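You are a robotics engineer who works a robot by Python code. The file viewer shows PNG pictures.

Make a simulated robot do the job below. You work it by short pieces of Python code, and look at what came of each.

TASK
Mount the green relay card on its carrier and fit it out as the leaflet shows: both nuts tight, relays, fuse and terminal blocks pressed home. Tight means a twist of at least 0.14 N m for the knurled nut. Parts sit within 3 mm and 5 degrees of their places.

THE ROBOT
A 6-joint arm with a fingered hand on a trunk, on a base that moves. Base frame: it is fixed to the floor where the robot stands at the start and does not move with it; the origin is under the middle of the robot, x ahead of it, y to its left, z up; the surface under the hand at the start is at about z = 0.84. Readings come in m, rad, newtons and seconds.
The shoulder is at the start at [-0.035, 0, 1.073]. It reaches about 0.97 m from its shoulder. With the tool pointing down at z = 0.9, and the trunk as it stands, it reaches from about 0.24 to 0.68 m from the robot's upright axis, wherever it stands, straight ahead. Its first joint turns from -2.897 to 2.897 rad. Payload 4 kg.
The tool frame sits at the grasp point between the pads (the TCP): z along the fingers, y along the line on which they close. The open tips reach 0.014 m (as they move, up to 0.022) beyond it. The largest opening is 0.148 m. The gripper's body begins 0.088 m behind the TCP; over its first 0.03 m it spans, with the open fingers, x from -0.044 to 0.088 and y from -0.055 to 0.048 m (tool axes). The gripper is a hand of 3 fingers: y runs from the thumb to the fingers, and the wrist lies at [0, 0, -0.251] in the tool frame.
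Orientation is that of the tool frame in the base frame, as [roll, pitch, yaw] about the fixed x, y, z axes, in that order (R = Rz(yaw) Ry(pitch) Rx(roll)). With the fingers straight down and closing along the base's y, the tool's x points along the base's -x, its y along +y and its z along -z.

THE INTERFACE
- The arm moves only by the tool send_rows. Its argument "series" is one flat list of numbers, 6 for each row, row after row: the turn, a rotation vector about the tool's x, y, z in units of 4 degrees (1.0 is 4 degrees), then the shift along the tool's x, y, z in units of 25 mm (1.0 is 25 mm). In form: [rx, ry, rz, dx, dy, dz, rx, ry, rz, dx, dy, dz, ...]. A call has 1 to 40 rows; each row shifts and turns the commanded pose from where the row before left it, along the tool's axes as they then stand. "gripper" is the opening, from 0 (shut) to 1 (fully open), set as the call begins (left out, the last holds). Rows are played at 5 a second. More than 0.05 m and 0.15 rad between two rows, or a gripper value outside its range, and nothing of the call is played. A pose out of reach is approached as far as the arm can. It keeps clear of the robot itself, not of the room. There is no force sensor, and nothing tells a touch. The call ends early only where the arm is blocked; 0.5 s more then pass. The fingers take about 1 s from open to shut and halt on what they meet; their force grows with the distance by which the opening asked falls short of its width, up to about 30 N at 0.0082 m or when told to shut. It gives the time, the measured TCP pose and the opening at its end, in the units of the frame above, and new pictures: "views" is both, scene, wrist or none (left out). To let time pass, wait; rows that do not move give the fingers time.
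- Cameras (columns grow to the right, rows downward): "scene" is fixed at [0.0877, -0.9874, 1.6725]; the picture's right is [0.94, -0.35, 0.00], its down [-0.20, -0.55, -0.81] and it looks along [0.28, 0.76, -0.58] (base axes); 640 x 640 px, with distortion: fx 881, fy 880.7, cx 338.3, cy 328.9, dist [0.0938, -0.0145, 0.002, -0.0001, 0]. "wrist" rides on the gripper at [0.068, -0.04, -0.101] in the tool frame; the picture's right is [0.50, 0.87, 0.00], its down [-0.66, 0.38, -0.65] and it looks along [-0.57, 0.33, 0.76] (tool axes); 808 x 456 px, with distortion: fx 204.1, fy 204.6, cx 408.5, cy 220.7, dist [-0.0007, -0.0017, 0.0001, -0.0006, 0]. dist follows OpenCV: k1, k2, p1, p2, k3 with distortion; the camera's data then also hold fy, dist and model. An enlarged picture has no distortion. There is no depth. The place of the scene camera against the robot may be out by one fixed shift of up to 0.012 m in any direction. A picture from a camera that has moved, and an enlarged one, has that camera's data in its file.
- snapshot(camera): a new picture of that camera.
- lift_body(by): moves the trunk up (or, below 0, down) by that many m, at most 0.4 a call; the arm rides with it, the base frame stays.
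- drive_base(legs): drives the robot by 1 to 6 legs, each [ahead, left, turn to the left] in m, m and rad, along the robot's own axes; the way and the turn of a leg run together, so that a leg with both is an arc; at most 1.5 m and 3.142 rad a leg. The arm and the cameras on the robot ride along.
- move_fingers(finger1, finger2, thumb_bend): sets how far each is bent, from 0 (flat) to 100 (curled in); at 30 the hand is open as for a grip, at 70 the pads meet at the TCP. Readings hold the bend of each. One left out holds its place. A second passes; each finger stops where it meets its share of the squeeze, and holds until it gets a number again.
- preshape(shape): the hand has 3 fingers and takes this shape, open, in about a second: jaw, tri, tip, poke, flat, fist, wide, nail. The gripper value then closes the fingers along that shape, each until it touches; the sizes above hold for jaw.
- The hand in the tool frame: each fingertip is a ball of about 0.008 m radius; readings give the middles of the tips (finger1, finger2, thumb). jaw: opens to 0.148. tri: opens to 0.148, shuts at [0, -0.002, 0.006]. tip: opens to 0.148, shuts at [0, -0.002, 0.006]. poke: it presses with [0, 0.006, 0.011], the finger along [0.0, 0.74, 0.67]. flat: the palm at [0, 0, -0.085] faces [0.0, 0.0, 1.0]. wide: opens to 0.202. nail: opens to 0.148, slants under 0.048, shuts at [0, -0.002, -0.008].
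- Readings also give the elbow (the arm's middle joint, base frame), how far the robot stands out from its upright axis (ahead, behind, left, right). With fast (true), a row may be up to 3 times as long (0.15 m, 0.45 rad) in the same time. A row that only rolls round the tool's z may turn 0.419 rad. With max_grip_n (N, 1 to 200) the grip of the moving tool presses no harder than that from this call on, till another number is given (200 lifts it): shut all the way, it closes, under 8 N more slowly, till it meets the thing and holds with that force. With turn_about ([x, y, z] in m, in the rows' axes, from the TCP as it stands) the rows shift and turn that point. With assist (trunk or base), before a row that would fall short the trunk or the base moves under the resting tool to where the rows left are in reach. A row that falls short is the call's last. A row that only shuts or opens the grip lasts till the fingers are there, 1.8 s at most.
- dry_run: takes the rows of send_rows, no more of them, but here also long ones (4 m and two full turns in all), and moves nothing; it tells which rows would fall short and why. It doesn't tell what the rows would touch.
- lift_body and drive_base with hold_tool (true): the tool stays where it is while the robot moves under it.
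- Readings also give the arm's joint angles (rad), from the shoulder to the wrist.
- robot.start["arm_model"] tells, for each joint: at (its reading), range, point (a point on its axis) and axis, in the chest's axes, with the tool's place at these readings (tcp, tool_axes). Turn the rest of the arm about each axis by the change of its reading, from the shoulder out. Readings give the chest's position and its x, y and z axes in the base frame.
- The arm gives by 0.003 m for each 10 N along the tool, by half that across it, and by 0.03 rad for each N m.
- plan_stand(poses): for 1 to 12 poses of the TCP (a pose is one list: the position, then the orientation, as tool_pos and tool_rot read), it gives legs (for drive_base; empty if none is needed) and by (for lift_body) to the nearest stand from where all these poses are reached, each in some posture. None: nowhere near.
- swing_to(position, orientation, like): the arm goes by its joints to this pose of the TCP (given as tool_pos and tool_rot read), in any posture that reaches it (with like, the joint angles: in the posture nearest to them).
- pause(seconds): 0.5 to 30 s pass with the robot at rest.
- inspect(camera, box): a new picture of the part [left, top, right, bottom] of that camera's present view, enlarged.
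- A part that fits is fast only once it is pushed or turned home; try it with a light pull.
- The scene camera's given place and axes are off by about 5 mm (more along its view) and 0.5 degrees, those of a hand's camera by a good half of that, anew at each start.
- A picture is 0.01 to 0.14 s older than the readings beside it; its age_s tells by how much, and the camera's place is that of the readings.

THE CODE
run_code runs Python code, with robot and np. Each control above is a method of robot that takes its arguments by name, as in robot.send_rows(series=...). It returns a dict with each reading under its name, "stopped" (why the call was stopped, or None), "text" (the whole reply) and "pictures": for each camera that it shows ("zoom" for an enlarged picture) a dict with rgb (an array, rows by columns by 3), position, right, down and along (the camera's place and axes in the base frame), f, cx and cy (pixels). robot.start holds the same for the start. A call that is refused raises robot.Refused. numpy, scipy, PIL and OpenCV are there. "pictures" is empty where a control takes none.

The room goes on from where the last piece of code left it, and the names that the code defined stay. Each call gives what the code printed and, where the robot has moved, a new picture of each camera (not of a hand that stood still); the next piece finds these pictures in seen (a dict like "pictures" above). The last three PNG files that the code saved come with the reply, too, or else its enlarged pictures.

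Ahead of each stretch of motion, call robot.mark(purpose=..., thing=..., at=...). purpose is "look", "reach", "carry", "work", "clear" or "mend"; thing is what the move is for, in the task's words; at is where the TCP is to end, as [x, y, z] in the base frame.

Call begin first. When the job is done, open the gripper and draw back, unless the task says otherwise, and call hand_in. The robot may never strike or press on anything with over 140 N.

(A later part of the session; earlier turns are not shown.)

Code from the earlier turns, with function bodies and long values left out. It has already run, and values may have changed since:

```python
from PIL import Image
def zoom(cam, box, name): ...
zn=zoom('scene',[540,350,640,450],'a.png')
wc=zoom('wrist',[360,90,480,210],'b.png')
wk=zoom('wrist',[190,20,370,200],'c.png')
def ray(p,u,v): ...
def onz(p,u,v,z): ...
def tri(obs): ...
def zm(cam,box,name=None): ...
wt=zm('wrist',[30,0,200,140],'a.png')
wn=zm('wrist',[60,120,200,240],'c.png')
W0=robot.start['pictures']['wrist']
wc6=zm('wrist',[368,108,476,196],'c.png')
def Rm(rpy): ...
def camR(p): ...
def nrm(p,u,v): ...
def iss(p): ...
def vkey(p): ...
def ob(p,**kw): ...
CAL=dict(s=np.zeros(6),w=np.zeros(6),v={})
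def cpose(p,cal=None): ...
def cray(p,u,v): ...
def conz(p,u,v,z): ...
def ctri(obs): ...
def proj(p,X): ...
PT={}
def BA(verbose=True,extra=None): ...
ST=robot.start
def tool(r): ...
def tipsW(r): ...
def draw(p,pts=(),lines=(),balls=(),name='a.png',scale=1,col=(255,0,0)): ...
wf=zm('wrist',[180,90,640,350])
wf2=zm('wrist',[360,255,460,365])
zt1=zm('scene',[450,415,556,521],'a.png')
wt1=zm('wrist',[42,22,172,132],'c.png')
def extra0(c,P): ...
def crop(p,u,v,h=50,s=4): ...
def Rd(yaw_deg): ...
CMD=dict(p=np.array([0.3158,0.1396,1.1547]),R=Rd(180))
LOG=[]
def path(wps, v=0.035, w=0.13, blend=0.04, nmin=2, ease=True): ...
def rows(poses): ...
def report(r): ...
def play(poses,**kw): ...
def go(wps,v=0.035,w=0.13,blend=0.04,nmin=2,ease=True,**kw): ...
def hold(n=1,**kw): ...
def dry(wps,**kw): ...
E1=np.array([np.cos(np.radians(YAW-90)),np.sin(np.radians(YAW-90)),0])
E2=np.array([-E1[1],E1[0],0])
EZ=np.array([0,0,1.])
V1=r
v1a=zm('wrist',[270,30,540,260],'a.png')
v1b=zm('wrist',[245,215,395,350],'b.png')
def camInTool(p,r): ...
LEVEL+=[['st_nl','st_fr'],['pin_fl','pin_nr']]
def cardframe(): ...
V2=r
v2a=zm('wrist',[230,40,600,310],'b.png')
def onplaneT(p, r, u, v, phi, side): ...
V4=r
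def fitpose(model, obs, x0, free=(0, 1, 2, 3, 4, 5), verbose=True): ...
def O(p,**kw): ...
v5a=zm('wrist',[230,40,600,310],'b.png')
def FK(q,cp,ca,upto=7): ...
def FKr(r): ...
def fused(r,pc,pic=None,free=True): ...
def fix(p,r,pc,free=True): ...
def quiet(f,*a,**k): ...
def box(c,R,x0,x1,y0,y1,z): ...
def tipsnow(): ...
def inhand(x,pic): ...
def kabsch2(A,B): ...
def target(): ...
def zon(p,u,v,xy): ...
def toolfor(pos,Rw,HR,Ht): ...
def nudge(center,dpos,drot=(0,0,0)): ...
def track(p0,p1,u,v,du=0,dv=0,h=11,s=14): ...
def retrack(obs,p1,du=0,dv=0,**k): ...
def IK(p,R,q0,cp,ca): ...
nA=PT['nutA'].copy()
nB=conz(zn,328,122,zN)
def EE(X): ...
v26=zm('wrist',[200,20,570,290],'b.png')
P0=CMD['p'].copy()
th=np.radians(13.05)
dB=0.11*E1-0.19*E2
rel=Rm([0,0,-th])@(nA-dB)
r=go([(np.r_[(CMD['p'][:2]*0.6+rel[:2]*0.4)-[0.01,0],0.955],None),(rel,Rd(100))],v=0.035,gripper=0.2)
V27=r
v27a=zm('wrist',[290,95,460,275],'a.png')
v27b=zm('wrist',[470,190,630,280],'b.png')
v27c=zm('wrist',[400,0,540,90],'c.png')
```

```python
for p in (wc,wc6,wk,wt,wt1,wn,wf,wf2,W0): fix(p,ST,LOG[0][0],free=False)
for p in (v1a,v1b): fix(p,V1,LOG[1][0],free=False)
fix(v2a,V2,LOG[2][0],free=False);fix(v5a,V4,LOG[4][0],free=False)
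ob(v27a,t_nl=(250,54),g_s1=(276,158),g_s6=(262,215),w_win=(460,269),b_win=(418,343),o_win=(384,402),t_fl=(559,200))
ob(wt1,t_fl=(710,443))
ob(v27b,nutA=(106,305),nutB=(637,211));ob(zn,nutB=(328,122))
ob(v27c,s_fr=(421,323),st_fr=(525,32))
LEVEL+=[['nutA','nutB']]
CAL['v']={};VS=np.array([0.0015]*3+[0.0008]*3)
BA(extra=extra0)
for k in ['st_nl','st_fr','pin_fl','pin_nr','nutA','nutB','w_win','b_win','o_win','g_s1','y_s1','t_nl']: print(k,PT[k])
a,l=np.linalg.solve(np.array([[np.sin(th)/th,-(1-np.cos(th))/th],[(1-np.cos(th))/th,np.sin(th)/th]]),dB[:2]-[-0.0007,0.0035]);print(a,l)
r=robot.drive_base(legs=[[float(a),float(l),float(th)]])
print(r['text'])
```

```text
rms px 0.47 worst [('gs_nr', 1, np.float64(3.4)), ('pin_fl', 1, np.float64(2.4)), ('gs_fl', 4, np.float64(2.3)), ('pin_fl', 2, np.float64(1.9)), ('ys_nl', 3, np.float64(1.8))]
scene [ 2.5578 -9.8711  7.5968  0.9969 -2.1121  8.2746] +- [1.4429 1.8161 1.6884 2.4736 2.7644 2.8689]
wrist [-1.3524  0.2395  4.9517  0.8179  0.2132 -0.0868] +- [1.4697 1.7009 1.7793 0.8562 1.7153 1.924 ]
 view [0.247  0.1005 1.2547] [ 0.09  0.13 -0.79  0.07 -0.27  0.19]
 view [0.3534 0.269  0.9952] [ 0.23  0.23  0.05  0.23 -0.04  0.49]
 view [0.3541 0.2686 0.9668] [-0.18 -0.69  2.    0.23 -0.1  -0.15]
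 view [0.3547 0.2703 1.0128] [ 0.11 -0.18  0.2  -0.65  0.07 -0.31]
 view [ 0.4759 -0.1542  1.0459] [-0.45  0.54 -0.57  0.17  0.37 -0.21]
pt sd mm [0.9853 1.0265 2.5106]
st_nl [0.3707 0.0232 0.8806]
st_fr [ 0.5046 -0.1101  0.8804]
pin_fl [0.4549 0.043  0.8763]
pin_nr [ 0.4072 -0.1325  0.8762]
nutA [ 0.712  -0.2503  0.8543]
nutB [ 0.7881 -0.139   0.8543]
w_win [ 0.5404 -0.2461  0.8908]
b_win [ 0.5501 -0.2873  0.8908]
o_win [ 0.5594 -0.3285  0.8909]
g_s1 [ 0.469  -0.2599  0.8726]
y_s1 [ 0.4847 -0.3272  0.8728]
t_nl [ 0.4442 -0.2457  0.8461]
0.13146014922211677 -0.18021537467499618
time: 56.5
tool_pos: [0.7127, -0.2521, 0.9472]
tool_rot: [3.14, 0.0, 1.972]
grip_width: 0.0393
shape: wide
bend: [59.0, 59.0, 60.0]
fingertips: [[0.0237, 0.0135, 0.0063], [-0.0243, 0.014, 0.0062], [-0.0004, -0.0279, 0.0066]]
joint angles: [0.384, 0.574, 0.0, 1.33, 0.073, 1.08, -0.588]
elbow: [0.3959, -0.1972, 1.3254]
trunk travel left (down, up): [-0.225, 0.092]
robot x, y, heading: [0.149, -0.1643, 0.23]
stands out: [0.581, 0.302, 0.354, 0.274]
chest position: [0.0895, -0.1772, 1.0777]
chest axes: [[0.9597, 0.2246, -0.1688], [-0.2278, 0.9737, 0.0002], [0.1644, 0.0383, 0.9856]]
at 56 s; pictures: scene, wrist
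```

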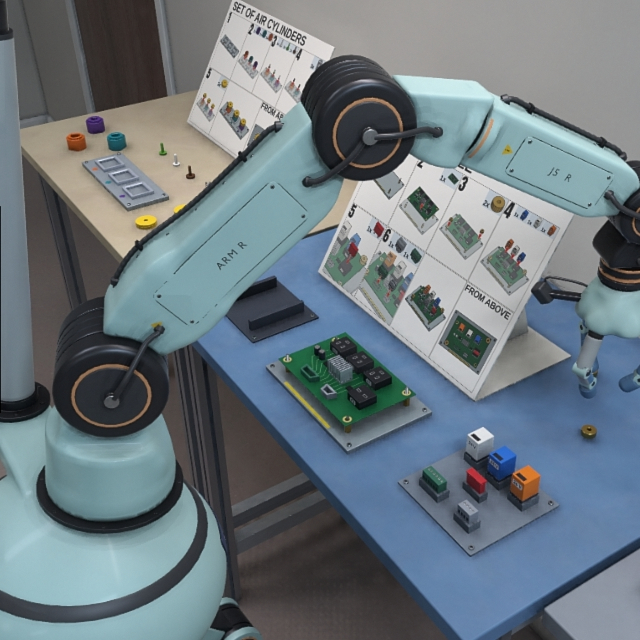

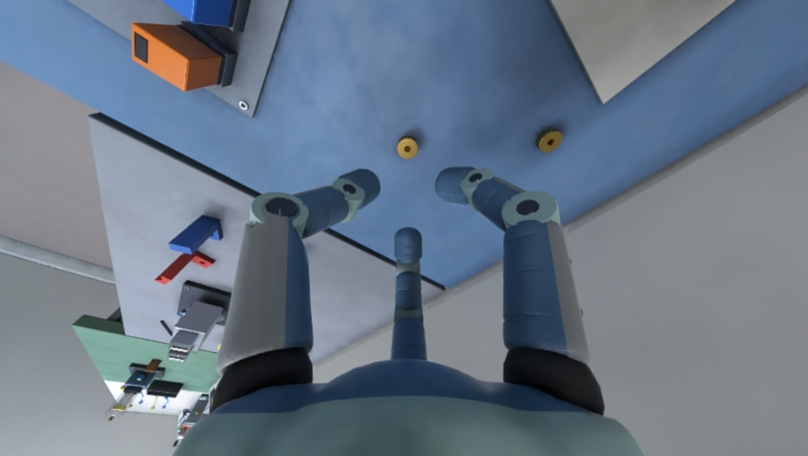

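```python
V28=r
Q=Rm([0,0,np.arctan2(0.2246,0.9597)])
pc=Q@(CMD['p']-[-0.0648,-0.0008,0])+[0.0895,-0.1772,0];Rc_=Q@CMD['R']
print(pc,tool(r)[1])
CMD['p']=pc;CMD['R']=Rc_;report(r)
v28a=zm('wrist',[380,105,580,190],'a.png');fix(v28a,r,CMD['p'],free=False)
v28b=zm('wrist',[120,0,290,125],'b.png');fix(v28b,r,CMD['p'],free=False)
print(proj(v28a,PT['nutA']),proj(v28a,PT['nutB']),proj(v28b,PT['o_win']))
```

```text
[ 0.7157 -0.2508  0.945 ] [ 0.7127 -0.2521  0.9472]
t 56.5 stopped None pos [ 0.7127 -0.2521  0.9472] err mm [-3.  -1.3  2.2] rot err mrad [ 0.6 -1.5 -3.2] grip 0.0393 bend [59.0, 59.0, 60.0]
  tips r [27.3 28.  27.9] z [6.3 6.2 6.6] q [0.384, 0.574, 0.0, 1.33, 0.073, 1.08, -0.588]
[[111.9014 237.5739]] [[687.0619 208.5201]] [[200.0373 193.1845]]
at 56 s; pictures: a.png, b.png
```

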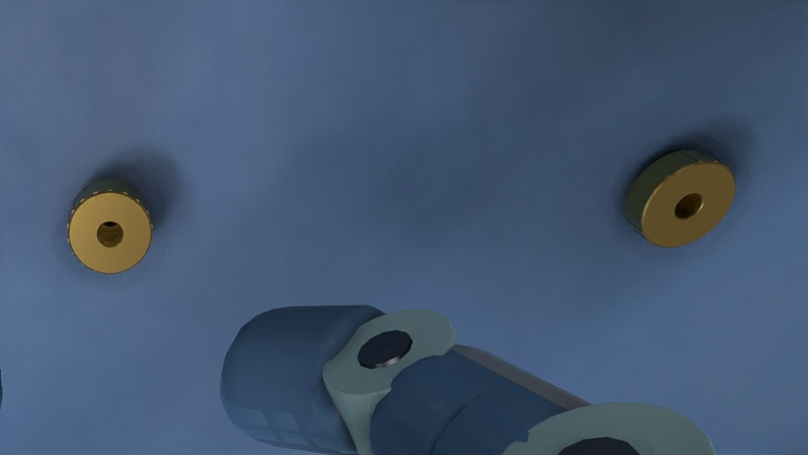

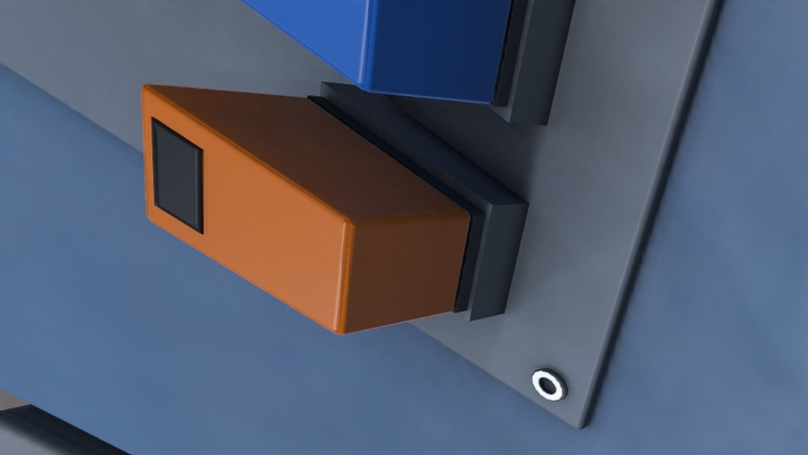

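```python
ob(v28a,nutA=(110,233),nutB=(688,206));ob(v28b,o_win=(178,178),t_fr=(547,385));ob(zt1,t_fr=(604,524))
BA(extra=extra0)
nA=PT['nutA'].copy();nB=PT['nutB'].copy();print(nA,nB,PT['st_nl'],PT['st_fr'])
CMD['p']=CMD['p']+[-0.0012,-0.0006,0.0011]
g=nA+[0,0,0.003]
r=go([(g+[0,0,0.04],None),(g,None)],v=0.025)
V29=r
v29=zm('wrist',[340,140,480,250],'a.png');fix(v29,r,CMD['p'],free=False)
s29=zm('scene',[535,370,640,475],'b.png')
print(proj(v29,nA))
```

```text
rms px 0.47 worst [('gs_nr', 1, np.float64(3.3)), ('pin_fl', 1, np.float64(2.4)), ('gs_fl', 4, np.float64(2.3)), ('ys_nl', 3, np.float64(1.8)), ('c_fl', 0, np.float64(1.8))]
scene [ 2.0184 -8.9472  8.2809 -0.383  -2.9944  9.1227] +- [1.4008 1.5619 1.3544 2.1646 2.738  2.4385]
wrist [-1.0991  0.1418  5.5019  0.6751  0.4525  0.1407] +- [1.3904 1.5229 1.4582 0.8191 1.7113 1.9251]
 view [0.247  0.1005 1.2547] [ 0.34 -0.28 -0.6   0.1  -0.31  0.11]
 view [0.3534 0.269  0.9952] [0.12 0.12 0.13 0.18 0.11 0.41]
 view [0.3541 0.2686 0.9668] [-0.3  -0.9   2.12  0.21  0.06 -0.35]
 view [0.3547 0.2703 1.0128] [-0.13 -0.52  0.36 -0.65  0.18 -0.47]
 view [ 0.4759 -0.1542  1.0459] [-0.16  0.22 -0.44  0.01  0.13 -0.72]
 view [ 0.6498 -0.2041  1.0472] [-0.03  1.48 -0.56  0.17 -0.12  1.21]
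pt sd mm [0.901  0.9619 2.5057]
[ 0.7113 -0.2502  0.8545] [ 0.7876 -0.1393  0.8546] [0.3705 0.0232 0.8809] [ 0.5042 -0.1101  0.8808]
t 57.9 stopped None pos [ 0.7111 -0.2501  0.8559] err mm [-0.2  0.1 -1.6] rot err mrad [ 2.1  0.2 -3.2] grip 0.0393 bend [59.0, 59.0, 60.0]
  tips r [27.3 28.  27.9] z [6.3 6.2 6.6] q [0.374, 0.686, 0.0, 1.403, 0.08, 0.897, -0.592]
[[393.2181 283.8321]]
at 58 s; pictures: scene, wrist, a.png, b.png
```

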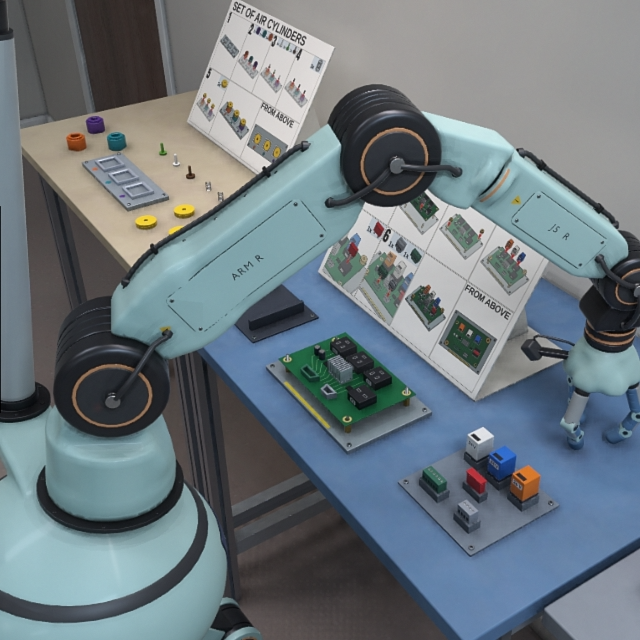

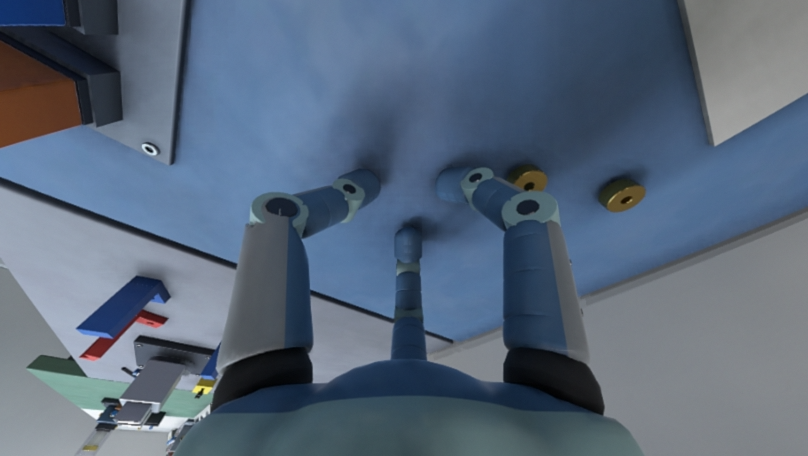

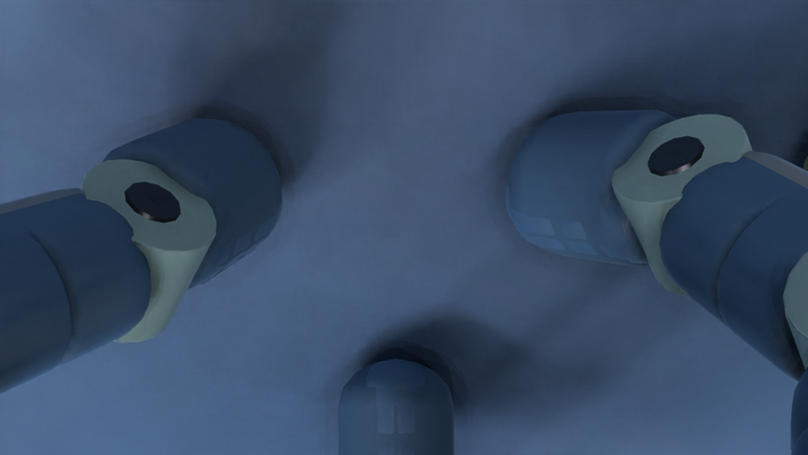

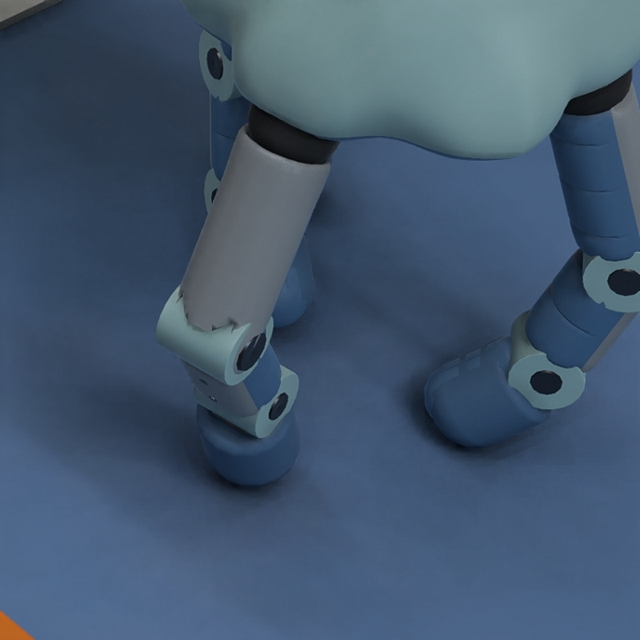

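```python
v30=zm('wrist',[480,140,660,240],'a.png');fix(v30,V29,CMD['p'],free=False)
w30=robot.snapshot(camera='wrist')['pictures']['wrist'];fix(w30,V29,CMD['p'],free=False)
print(proj(w30,nB),conz(w30,529,183,nA[2]),conz(w30,627,200,nA[2]))
print(V29['text'])
s30=zm('scene',[520,310,640,460],'b.png')
```

```text
[[625.5284 199.7481]] [ 0.7393 -0.1834  0.8545] [ 0.7885 -0.1385  0.8545]
time: 57.9
tool_pos: [0.7111, -0.2501, 0.8559]
tool_rot: [3.141, -0.002, 1.972]
grip_width: 0.0393
shape: wide
bend: [59.0, 59.0, 60.0]
fingertips: [[0.0237, 0.0135, 0.0063], [-0.0243, 0.014, 0.0062], [-0.0004, -0.0279, 0.0066]]
joint angles: [0.374, 0.686, 0.0, 1.403, 0.08, 0.897, -0.592]
elbow: [0.4197, -0.1971, 1.2932]
joints allow a turn about the tool's z of: [3.491, -2.269]
trunk travel left (down, up): [-0.225, 0.092]
robot x, y, heading: [0.1492, -0.1645, 0.23]
stands out: [0.581, 0.302, 0.355, 0.272]
chest position: [0.0895, -0.1773, 1.0777]
chest axes: [[0.9597, 0.2247, -0.1687], [-0.2279, 0.9737, 0.0], [0.1642, 0.0384, 0.9857]]
at 58 s; pictures: a.png, b.png
```

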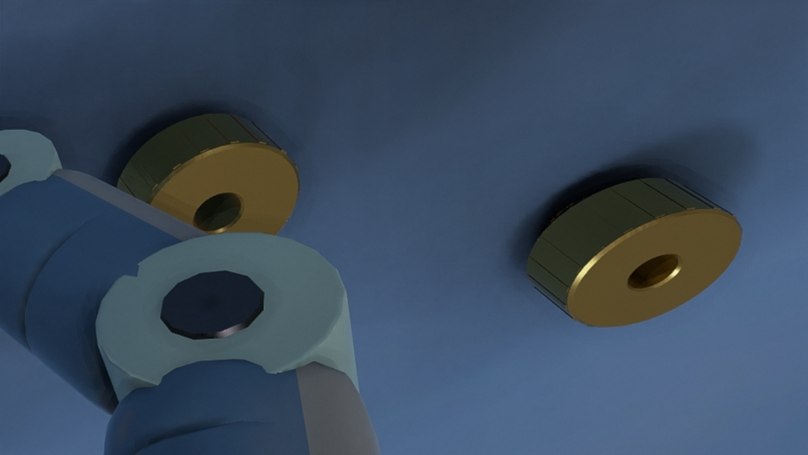

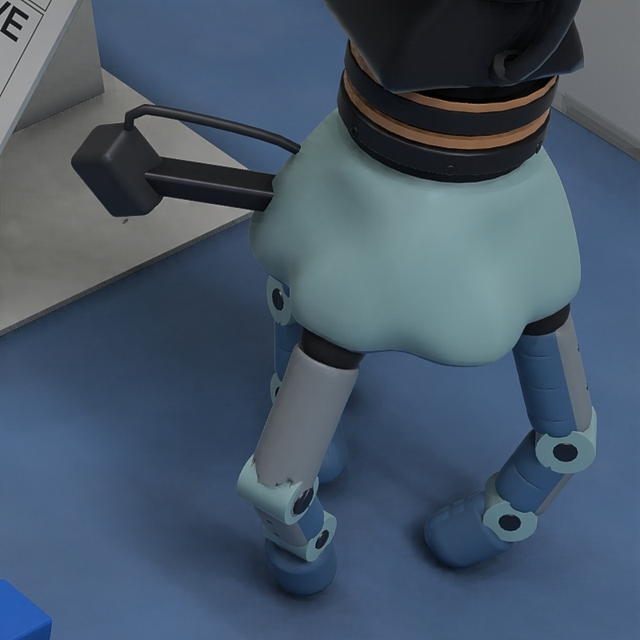

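```python
nA2=conz(v30,218,212,nA[2]);print(nA2,EE(nA2))
robot.mark(purpose='mend',thing='knurled nut',at=[float(a) for a in nA2+[0,0,0.003]])
P0=CMD['p'].copy()
r=go([(P0+[0,0,0.035],Rd(125)),(nA2+[0,0,0.032],Rd(165))],v=0.025,w=0.14,blend=0.015)
V31=r
v31=zm('wrist',[340,120,480,230],'a.png');fix(v31,r,CMD['p'],free=False)
s31=zm('scene',[535,335,640,440],'b.png')
print(proj(v31,nA2),proj(s31,nA2),proj(s31,nB))
```

```text
[ 0.7415 -0.184   0.8545] [ 0.6808 -0.3467  0.8545]
t 60.3 stopped None pos [ 0.7403 -0.1848  0.8874] err mm [-1.2 -0.8  0.9] rot err mrad [-0.6  0.2 -2.8] grip 0.0393 bend [59.0, 59.0, 60.0]
  tips r [27.3 28.  27.9] z [6.3 6.2 6.6] q [0.26, 0.7, 0.0, 1.265, 0.049, 1.014, -1.36]
[[393.3479 269.4958]] [[281.2562 362.2835]] [[342.7997 207.2482]]
at 60 s; pictures: scene, wrist, a.png, b.png
```

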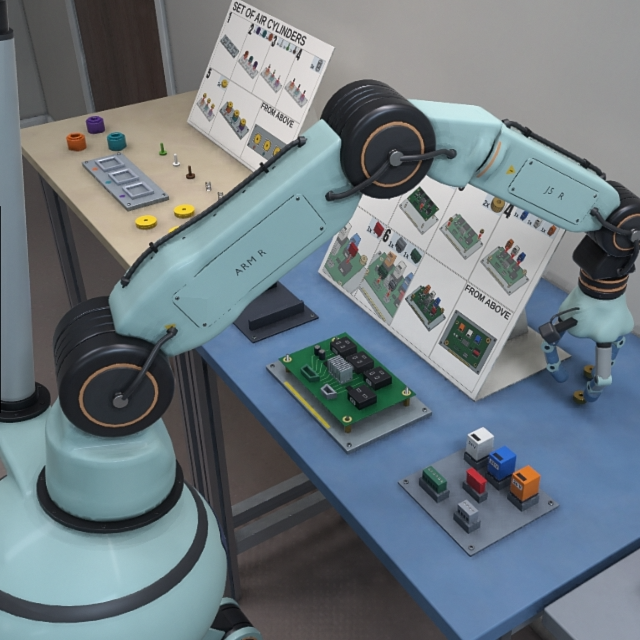

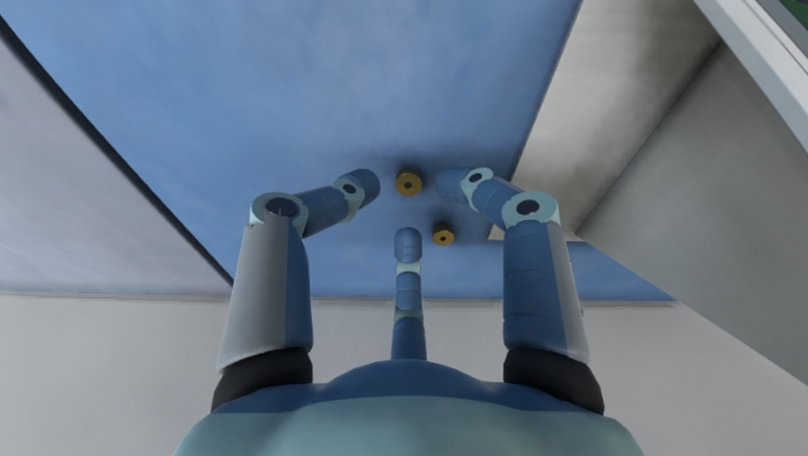

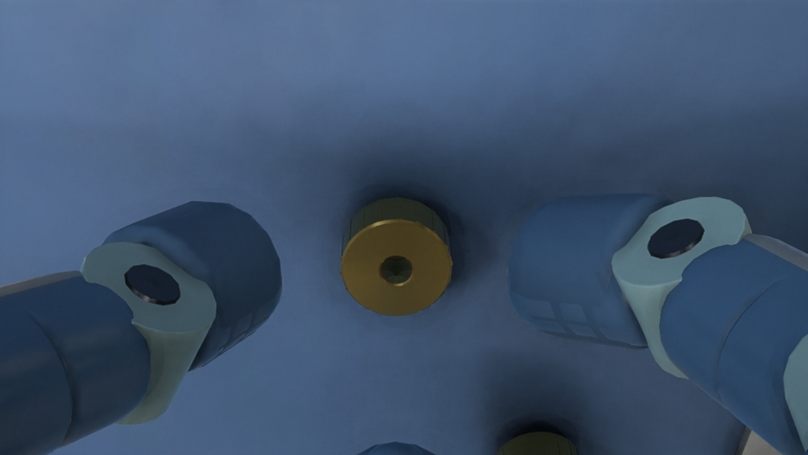

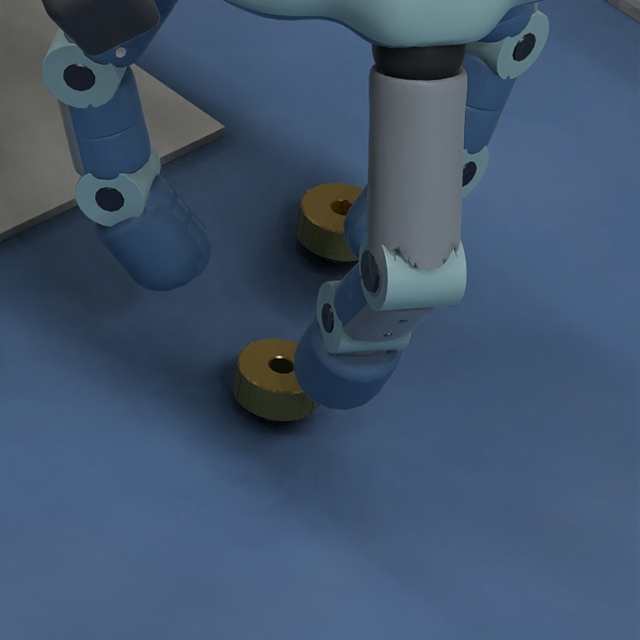

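```python
nA2,e=ctri([(v31,396,269),(s31,282,364)]);print(nA2,e)
g=np.r_[nA2[:2],0.8577]+[0.0005,0.0003,0]
r=go([(g,None)],v=0.012)
V32=r
v32=zm('wrist',[340,140,480,250],'a.png');fix(v32,r,CMD['p'],free=False)
print(proj(v32,nA2))
```

```text
[ 0.7422 -0.1834  0.8532] [0.13, 0.13]
t 61.5 stopped None pos [ 0.7407 -0.1832  0.8581] err mm [-2.  -0.1  0.4] rot err mrad [-0.6  0.2 -3.8] grip 0.0393 bend [59.0, 59.0, 60.0]
  tips r [27.3 28.  27.9] z [6.3 6.2 6.6] q [0.257, 0.745, 0.0, 1.267, 0.051, 0.967, -1.356]
[[386.9383 276.8128]]
at 62 s; pictures: scene, wrist, a.png
```

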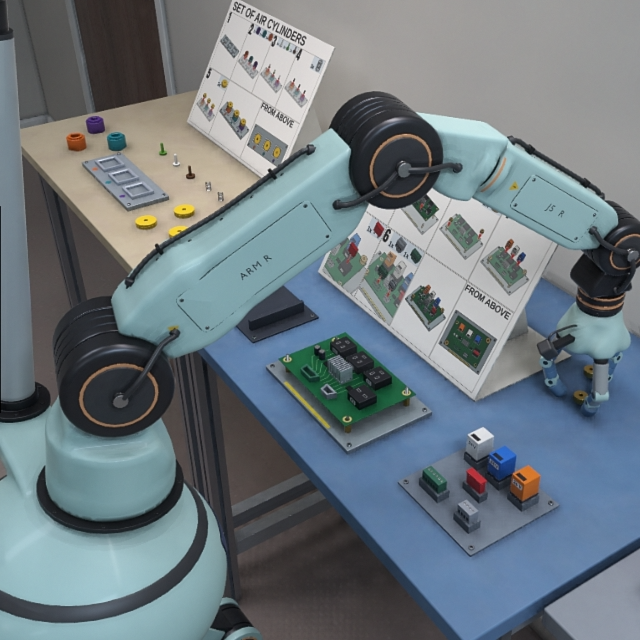

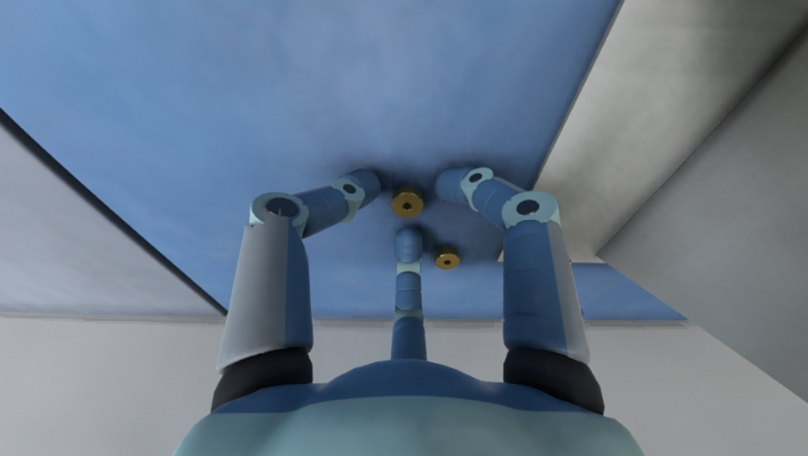

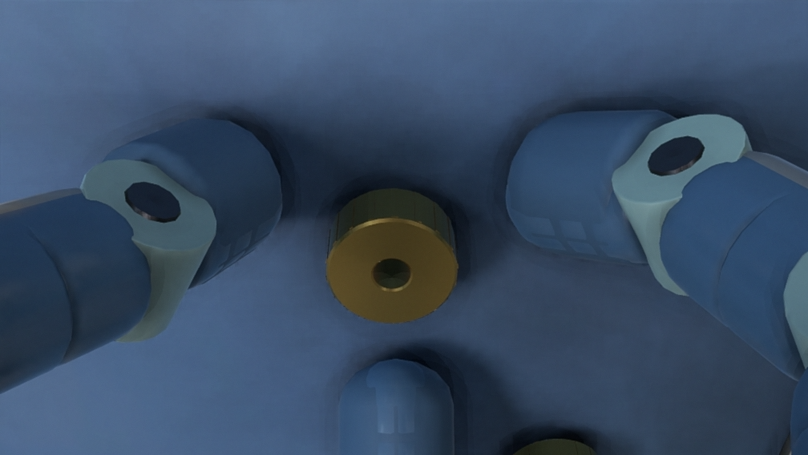

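```python
p=CMD['p']+[0.0005,0,-0.001]
r=play([(p,CMD['R'])]*6,gripper=0.0,max_grip_n=12)
V33=r;print(r['fingertips'])
v33=zm('wrist',[340,140,480,250],'a.png');fix(v33,r,CMD['p'],free=False)
s33=zm('scene',[535,335,640,440],'b.png')
R,o=tool(r);print(((tipsnow()-o)@R*1000).round(1))
```

```text
t 63.2 stopped None pos [ 0.7433 -0.1842  0.8554] err mm [ 0.1 -1.1 -1.3] rot err mrad [-0.6  0.2 -3.8] grip 0.0147 bend [66.0, 66.0, 67.0]
  tips r [15.9 16.4 13.2] z [6.  5.3 5.8] q [0.257, 0.747, 0.0, 1.267, 0.051, 0.965, -1.356]
[[0.0139, 0.0077, 0.006], [-0.0141, 0.0083, 0.0053], [-0.0007, -0.0132, 0.0058]]
[[ 15.8   7.3   5.4]
 [-12.1   7.7   4.4]
 [  1.8 -13.7   5.4]]
at 63 s; pictures: scene, wrist, a.png, b.png
```

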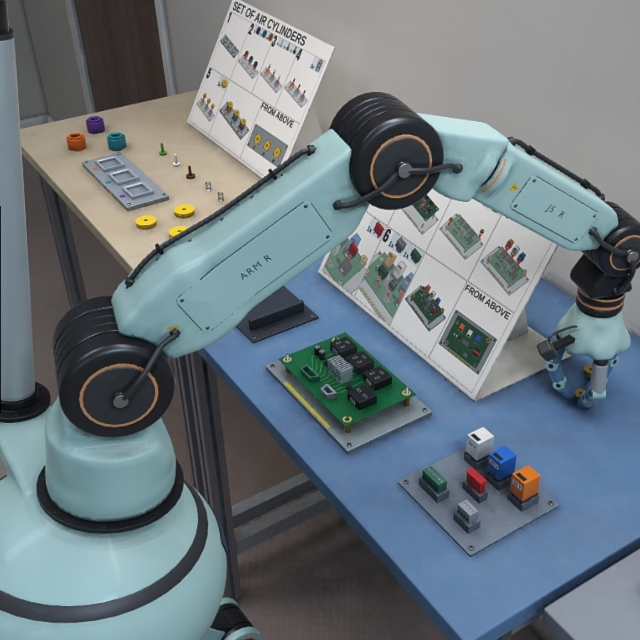

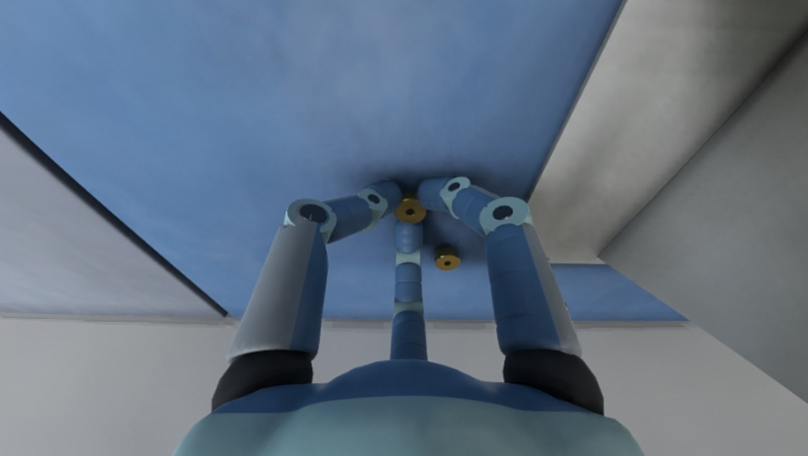

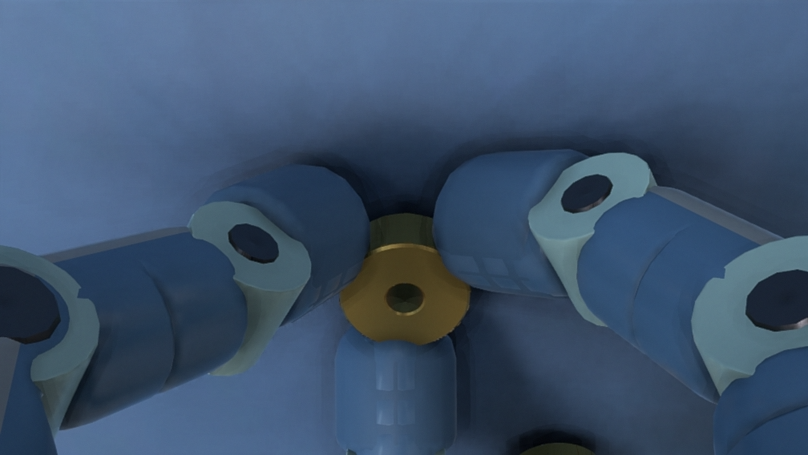

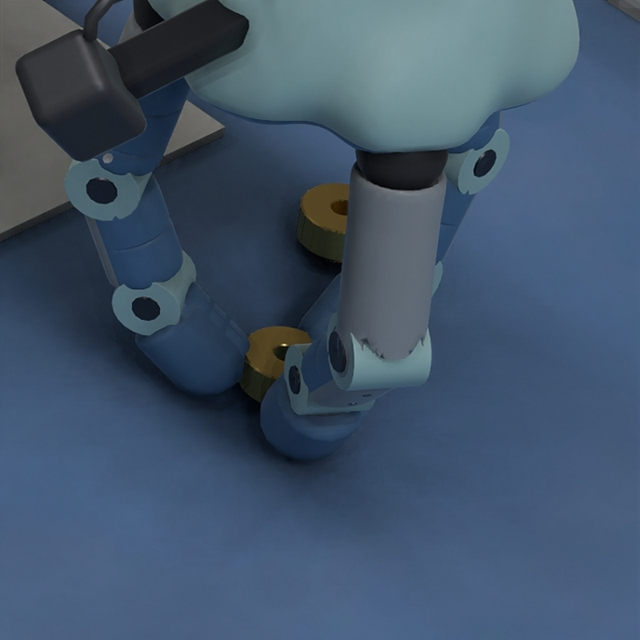

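```python
stud=PT['st_nl'].copy()
robot.mark(purpose='carry',thing='knurled nut',at=[float(a) for a in stud+[0,0,0.013]])
r=go([(CMD['p']+[0,0,0.02],None)],v=0.008)
V34=r;print(r['fingertips'])
v34=zm('wrist',[340,140,480,250],'a.png');fix(v34,r,CMD['p'],free=False)
s34=zm('scene',[535,335,640,440],'b.png')
```

```text
t 64.5 stopped None pos [ 0.7436 -0.1841  0.8746] err mm [ 0.4 -1.  -2.1] rot err mrad [-0.6  0.2 -3.8] grip 0.0148 bend [66.0, 66.0, 67.0]
  tips r [15.3 16.2 12.5] z [5.7 4.5 5.2] q [0.258, 0.721, 0.0, 1.258, 0.049, 0.998, -1.356]
[[0.0128, 0.0084, 0.0057], [-0.0136, 0.0088, 0.0045], [0.0002, -0.0125, 0.0052]]
at 65 s; pictures: scene, wrist, a.png, b.png
```

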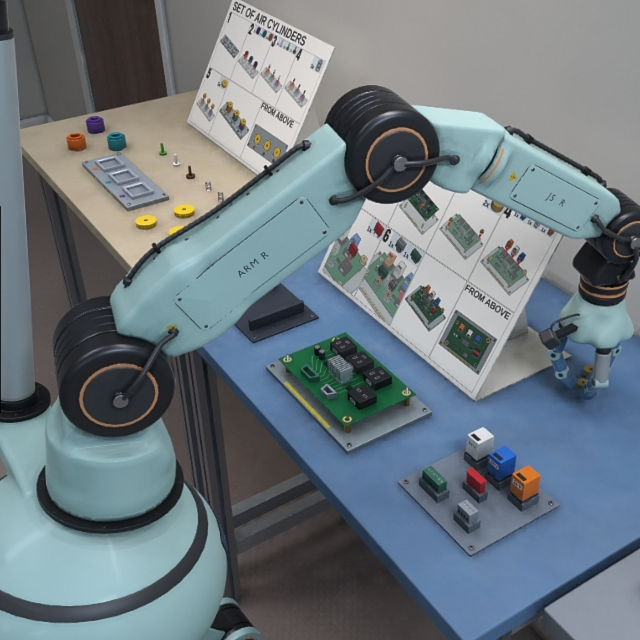

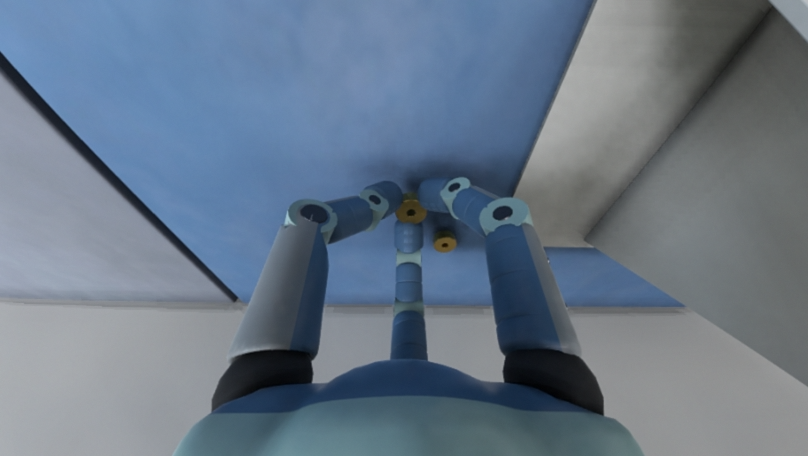

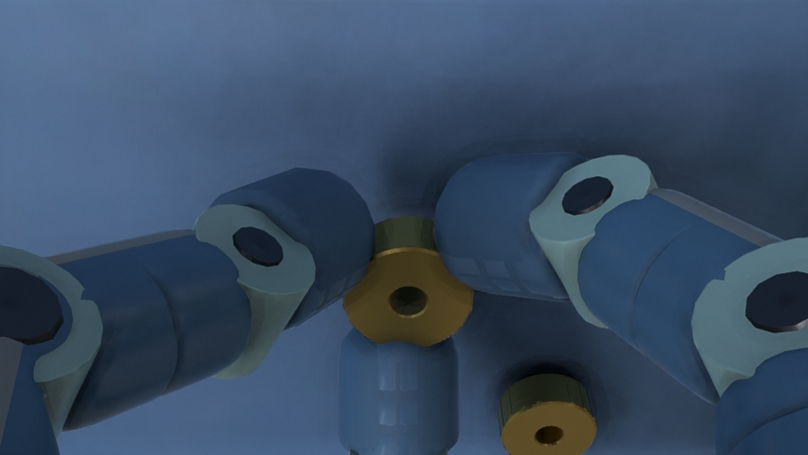

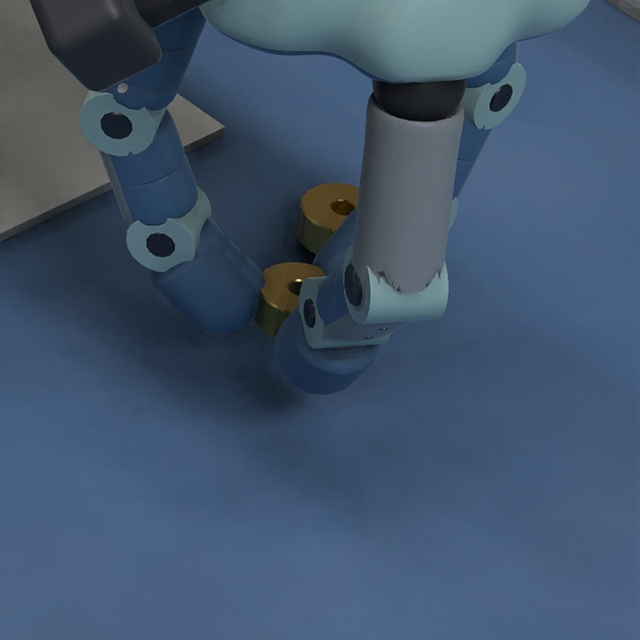

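```python
def W(e1,e2,z): return e1*E1+e2*E2+z*EZ
Xn,e=ctri([(v34,408,301),(s34,298,286)]);R,o=v34['tool'];nh=(Xn-o)@R;print(nh*1000,e)
RS=Rd(104)
ph=stud+[0,0,0.0128+0.007]-RS@nh
wps=[(W(0.67,-0.352,0.935),None),(W(0.50,-0.35,0.95),Rd(160)),(W(0.38,-0.15,0.945),Rd(120)),(ph+[0,0,0.02],RS),(ph,None)]
dry(wps)
r=go(wps,v=0.035,w=0.14,blend=0.05)
V35=r;print(r['fingertips'])
v35=zm('wrist',[340,140,480,250],'a.png');fix(v35,r,CMD['p'],free=False)
s35=zm('scene',[235,290,341,396],'b.png')
```

```text
[-0.5631  3.412   0.9475] [0.27, 0.27]
every row is in reach
fingertips at the last pose, as now bent (base frame): [[0.37, 0.037, 0.894], [0.378, 0.011, 0.895], [0.354, 0.019, 0.895]]
t 68.7 stopped None pos [0.3658 0.0207 0.8985] err mm [-1.3 -2.3 -3.2] rot err mrad [ 0.6 -2.5  1.9] grip 0.0143 bend [66.0, 65.0, 67.0]
  tips r [15.7 17.5 12.5] z [5.8 6.6 5.2] q [-0.456, 0.045, 0.0, 2.431, -0.154, 0.517, 0.569]
[[0.0127, 0.0093, 0.0058], [-0.0151, 0.0089, 0.0066], [0.0002, -0.0125, 0.0052]]
at 69 s; pictures: scene, wrist, a.png, b.png
```

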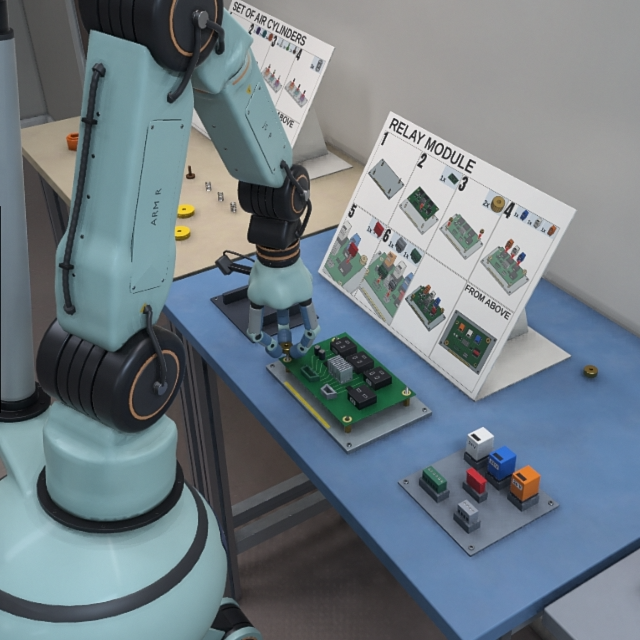

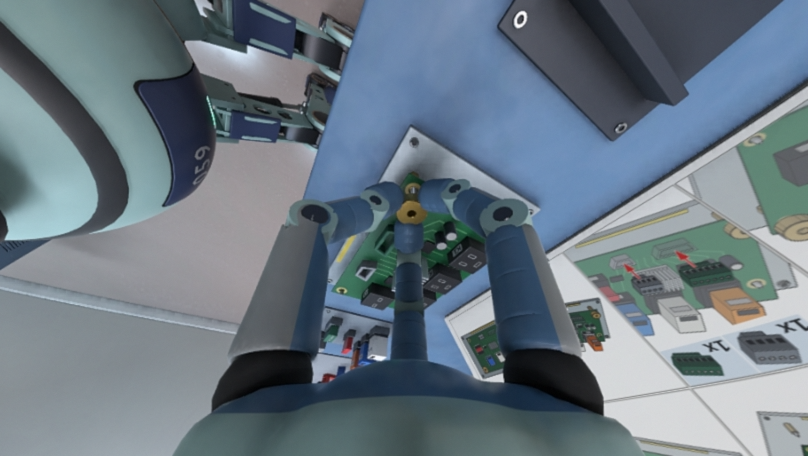

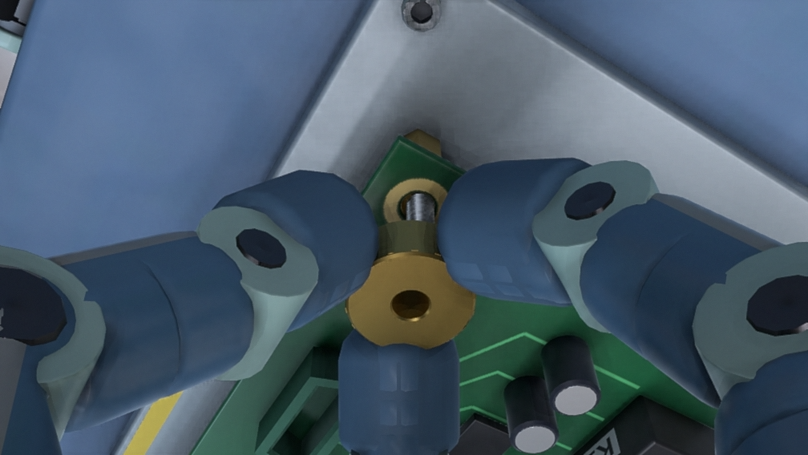

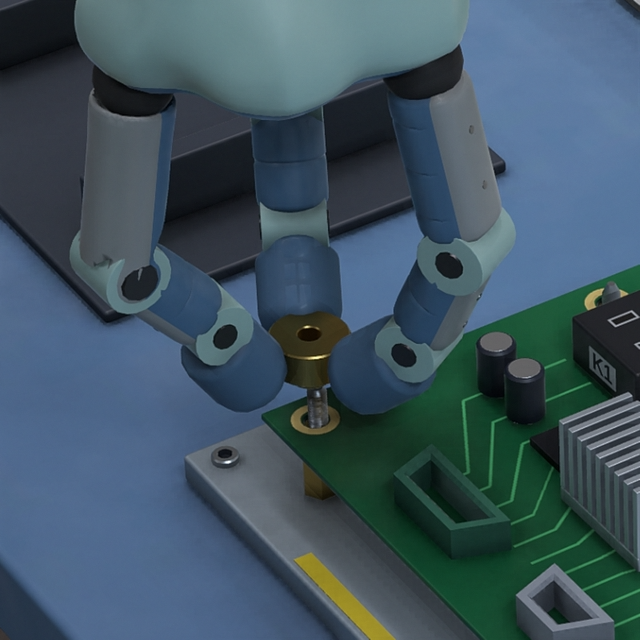

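```python
def horiz_normal(p,u,v):
    o,d=cray(p,u,v);n=np.cross(d,EZ);n/=np.linalg.norm(n);return o,n
def offset2(pairs):
    # pairs: (pic,(u,v) of the held thing's axis point,(u,v) of a point on the target axis, approx 3D target) -> xy offset held - target
    A=[];b=[]
    for p,a,t,X in pairs:
        o,na=horiz_normal(p,*a);o,nt=horiz_normal(p,*t)
        if na@nt<0: na=-na
        # target point = X moved onto the target's vertical plane
        Xt=X-nt*((X-o)@nt)
        A.append(na[:2]);b.append(-((Xt-o)@na))
    return np.linalg.solve(np.array(A),np.array(b))
Image.fromarray(np.hstack([crop(v35,412,255,90,4),crop(s35,312,380,90,4)])).save('a.png')
print(proj(v35,stud),proj(v35,stud-[0,0,0.008]),proj(s35,stud),proj(s35,stud-[0,0,0.008]),proj(v35,PT['s_nl']))
print(offset2([(v35,(411,305),(421,207),stud),(s35,(310,334),(318,415),stud)])*1000)
print(ctri([(v35,411,305),(s35,310,334)]),stud)
```

```text
[[421.5791 233.032 ]] [[420.3912 207.3101]] [[315.3607 387.4957]] [[316.848  413.4074]] [[422.8752   2.4703]]
[-1.3434 -1.7851]
(array([0.3695, 0.0212, 0.8991]), [0.14, 0.14]) [0.3705 0.0232 0.8809]
at 69 s; pictures: a.png
```

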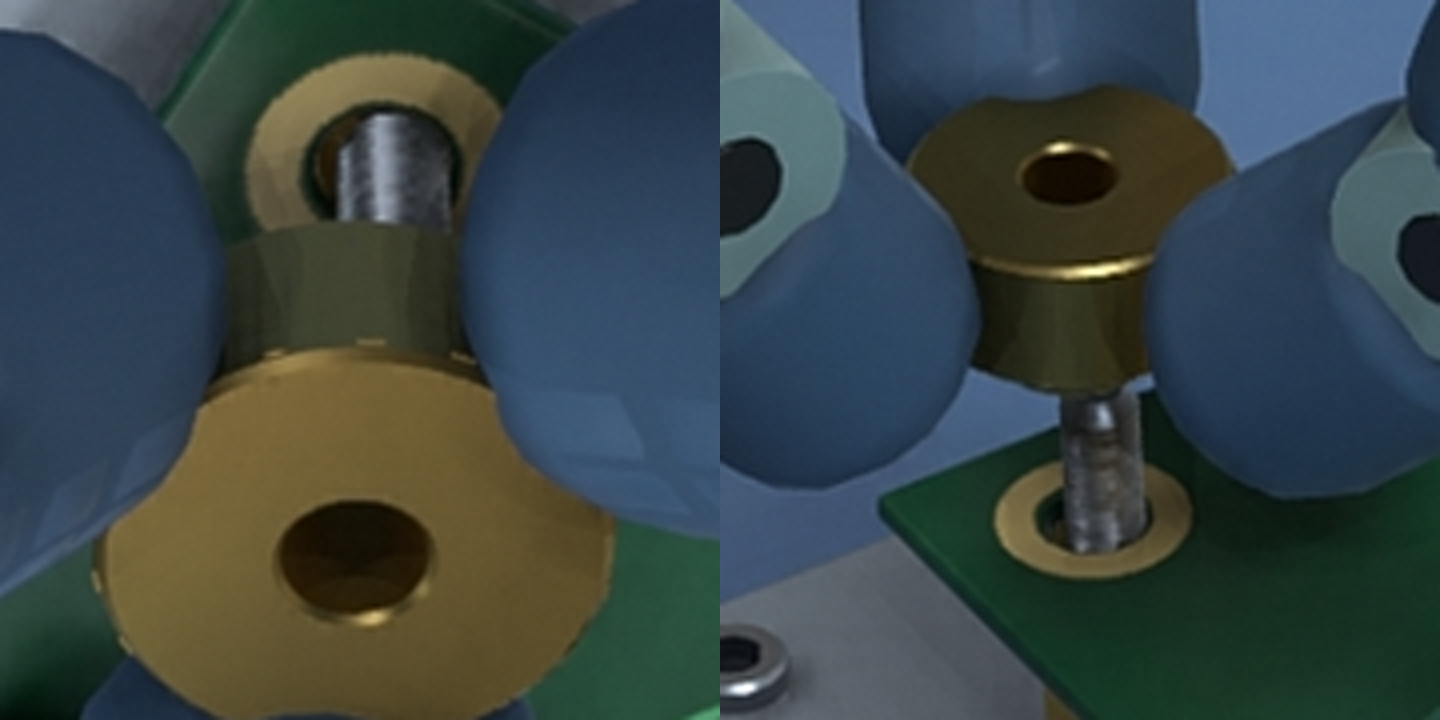

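```python
r=go([(CMD['p']+[0.0013,0.0018,-0.003],None)],v=0.003)
V36=r;print(r['fingertips'])
v36=zm('wrist',[340,140,480,250]);fix(v36,r,CMD['p'],free=False)
s36=zm('scene',[235,290,341,396])
a=track(v35,v36,411,305,h=25)[:2];b=track(s35,s36,310,334,3,5,h=14)[:2];print(a,b)
Image.fromarray(np.hstack([crop(v36,412,255,90,4),crop(s36,312,380,90,4)])).save('a.png')
print(ctri([(v36,*a),(s36,*b)]),stud,proj(v36,stud-[0,0,0.008]))
```

```text
t 69.8 stopped None pos [0.3681 0.0226 0.8982] err mm [-0.3 -2.2 -0.5] rot err mrad [ 0.6 -2.5  1.9] grip 0.0143 bend [66.0, 65.0, 67.0]
  tips r [15.7 18.1 12.5] z [5.8 5.6 5.2] q [-0.456, 0.052, 0.0, 2.426, -0.152, 0.513, 0.565]
[[0.0127, 0.0093, 0.0058], [-0.0149, 0.0103, 0.0056], [0.0002, -0.0125, 0.0052]]
(np.float64(412.52395978569984), np.float64(303.8452990055084)) (np.float64(314.5927373468876), np.float64(334.27882331609726))
(array([0.3715, 0.0229, 0.8976]), [0.56, 0.56]) [0.3705 0.0232 0.8809] [[405.151  209.0319]]
at 70 s; pictures: scene, wrist, a.png
```

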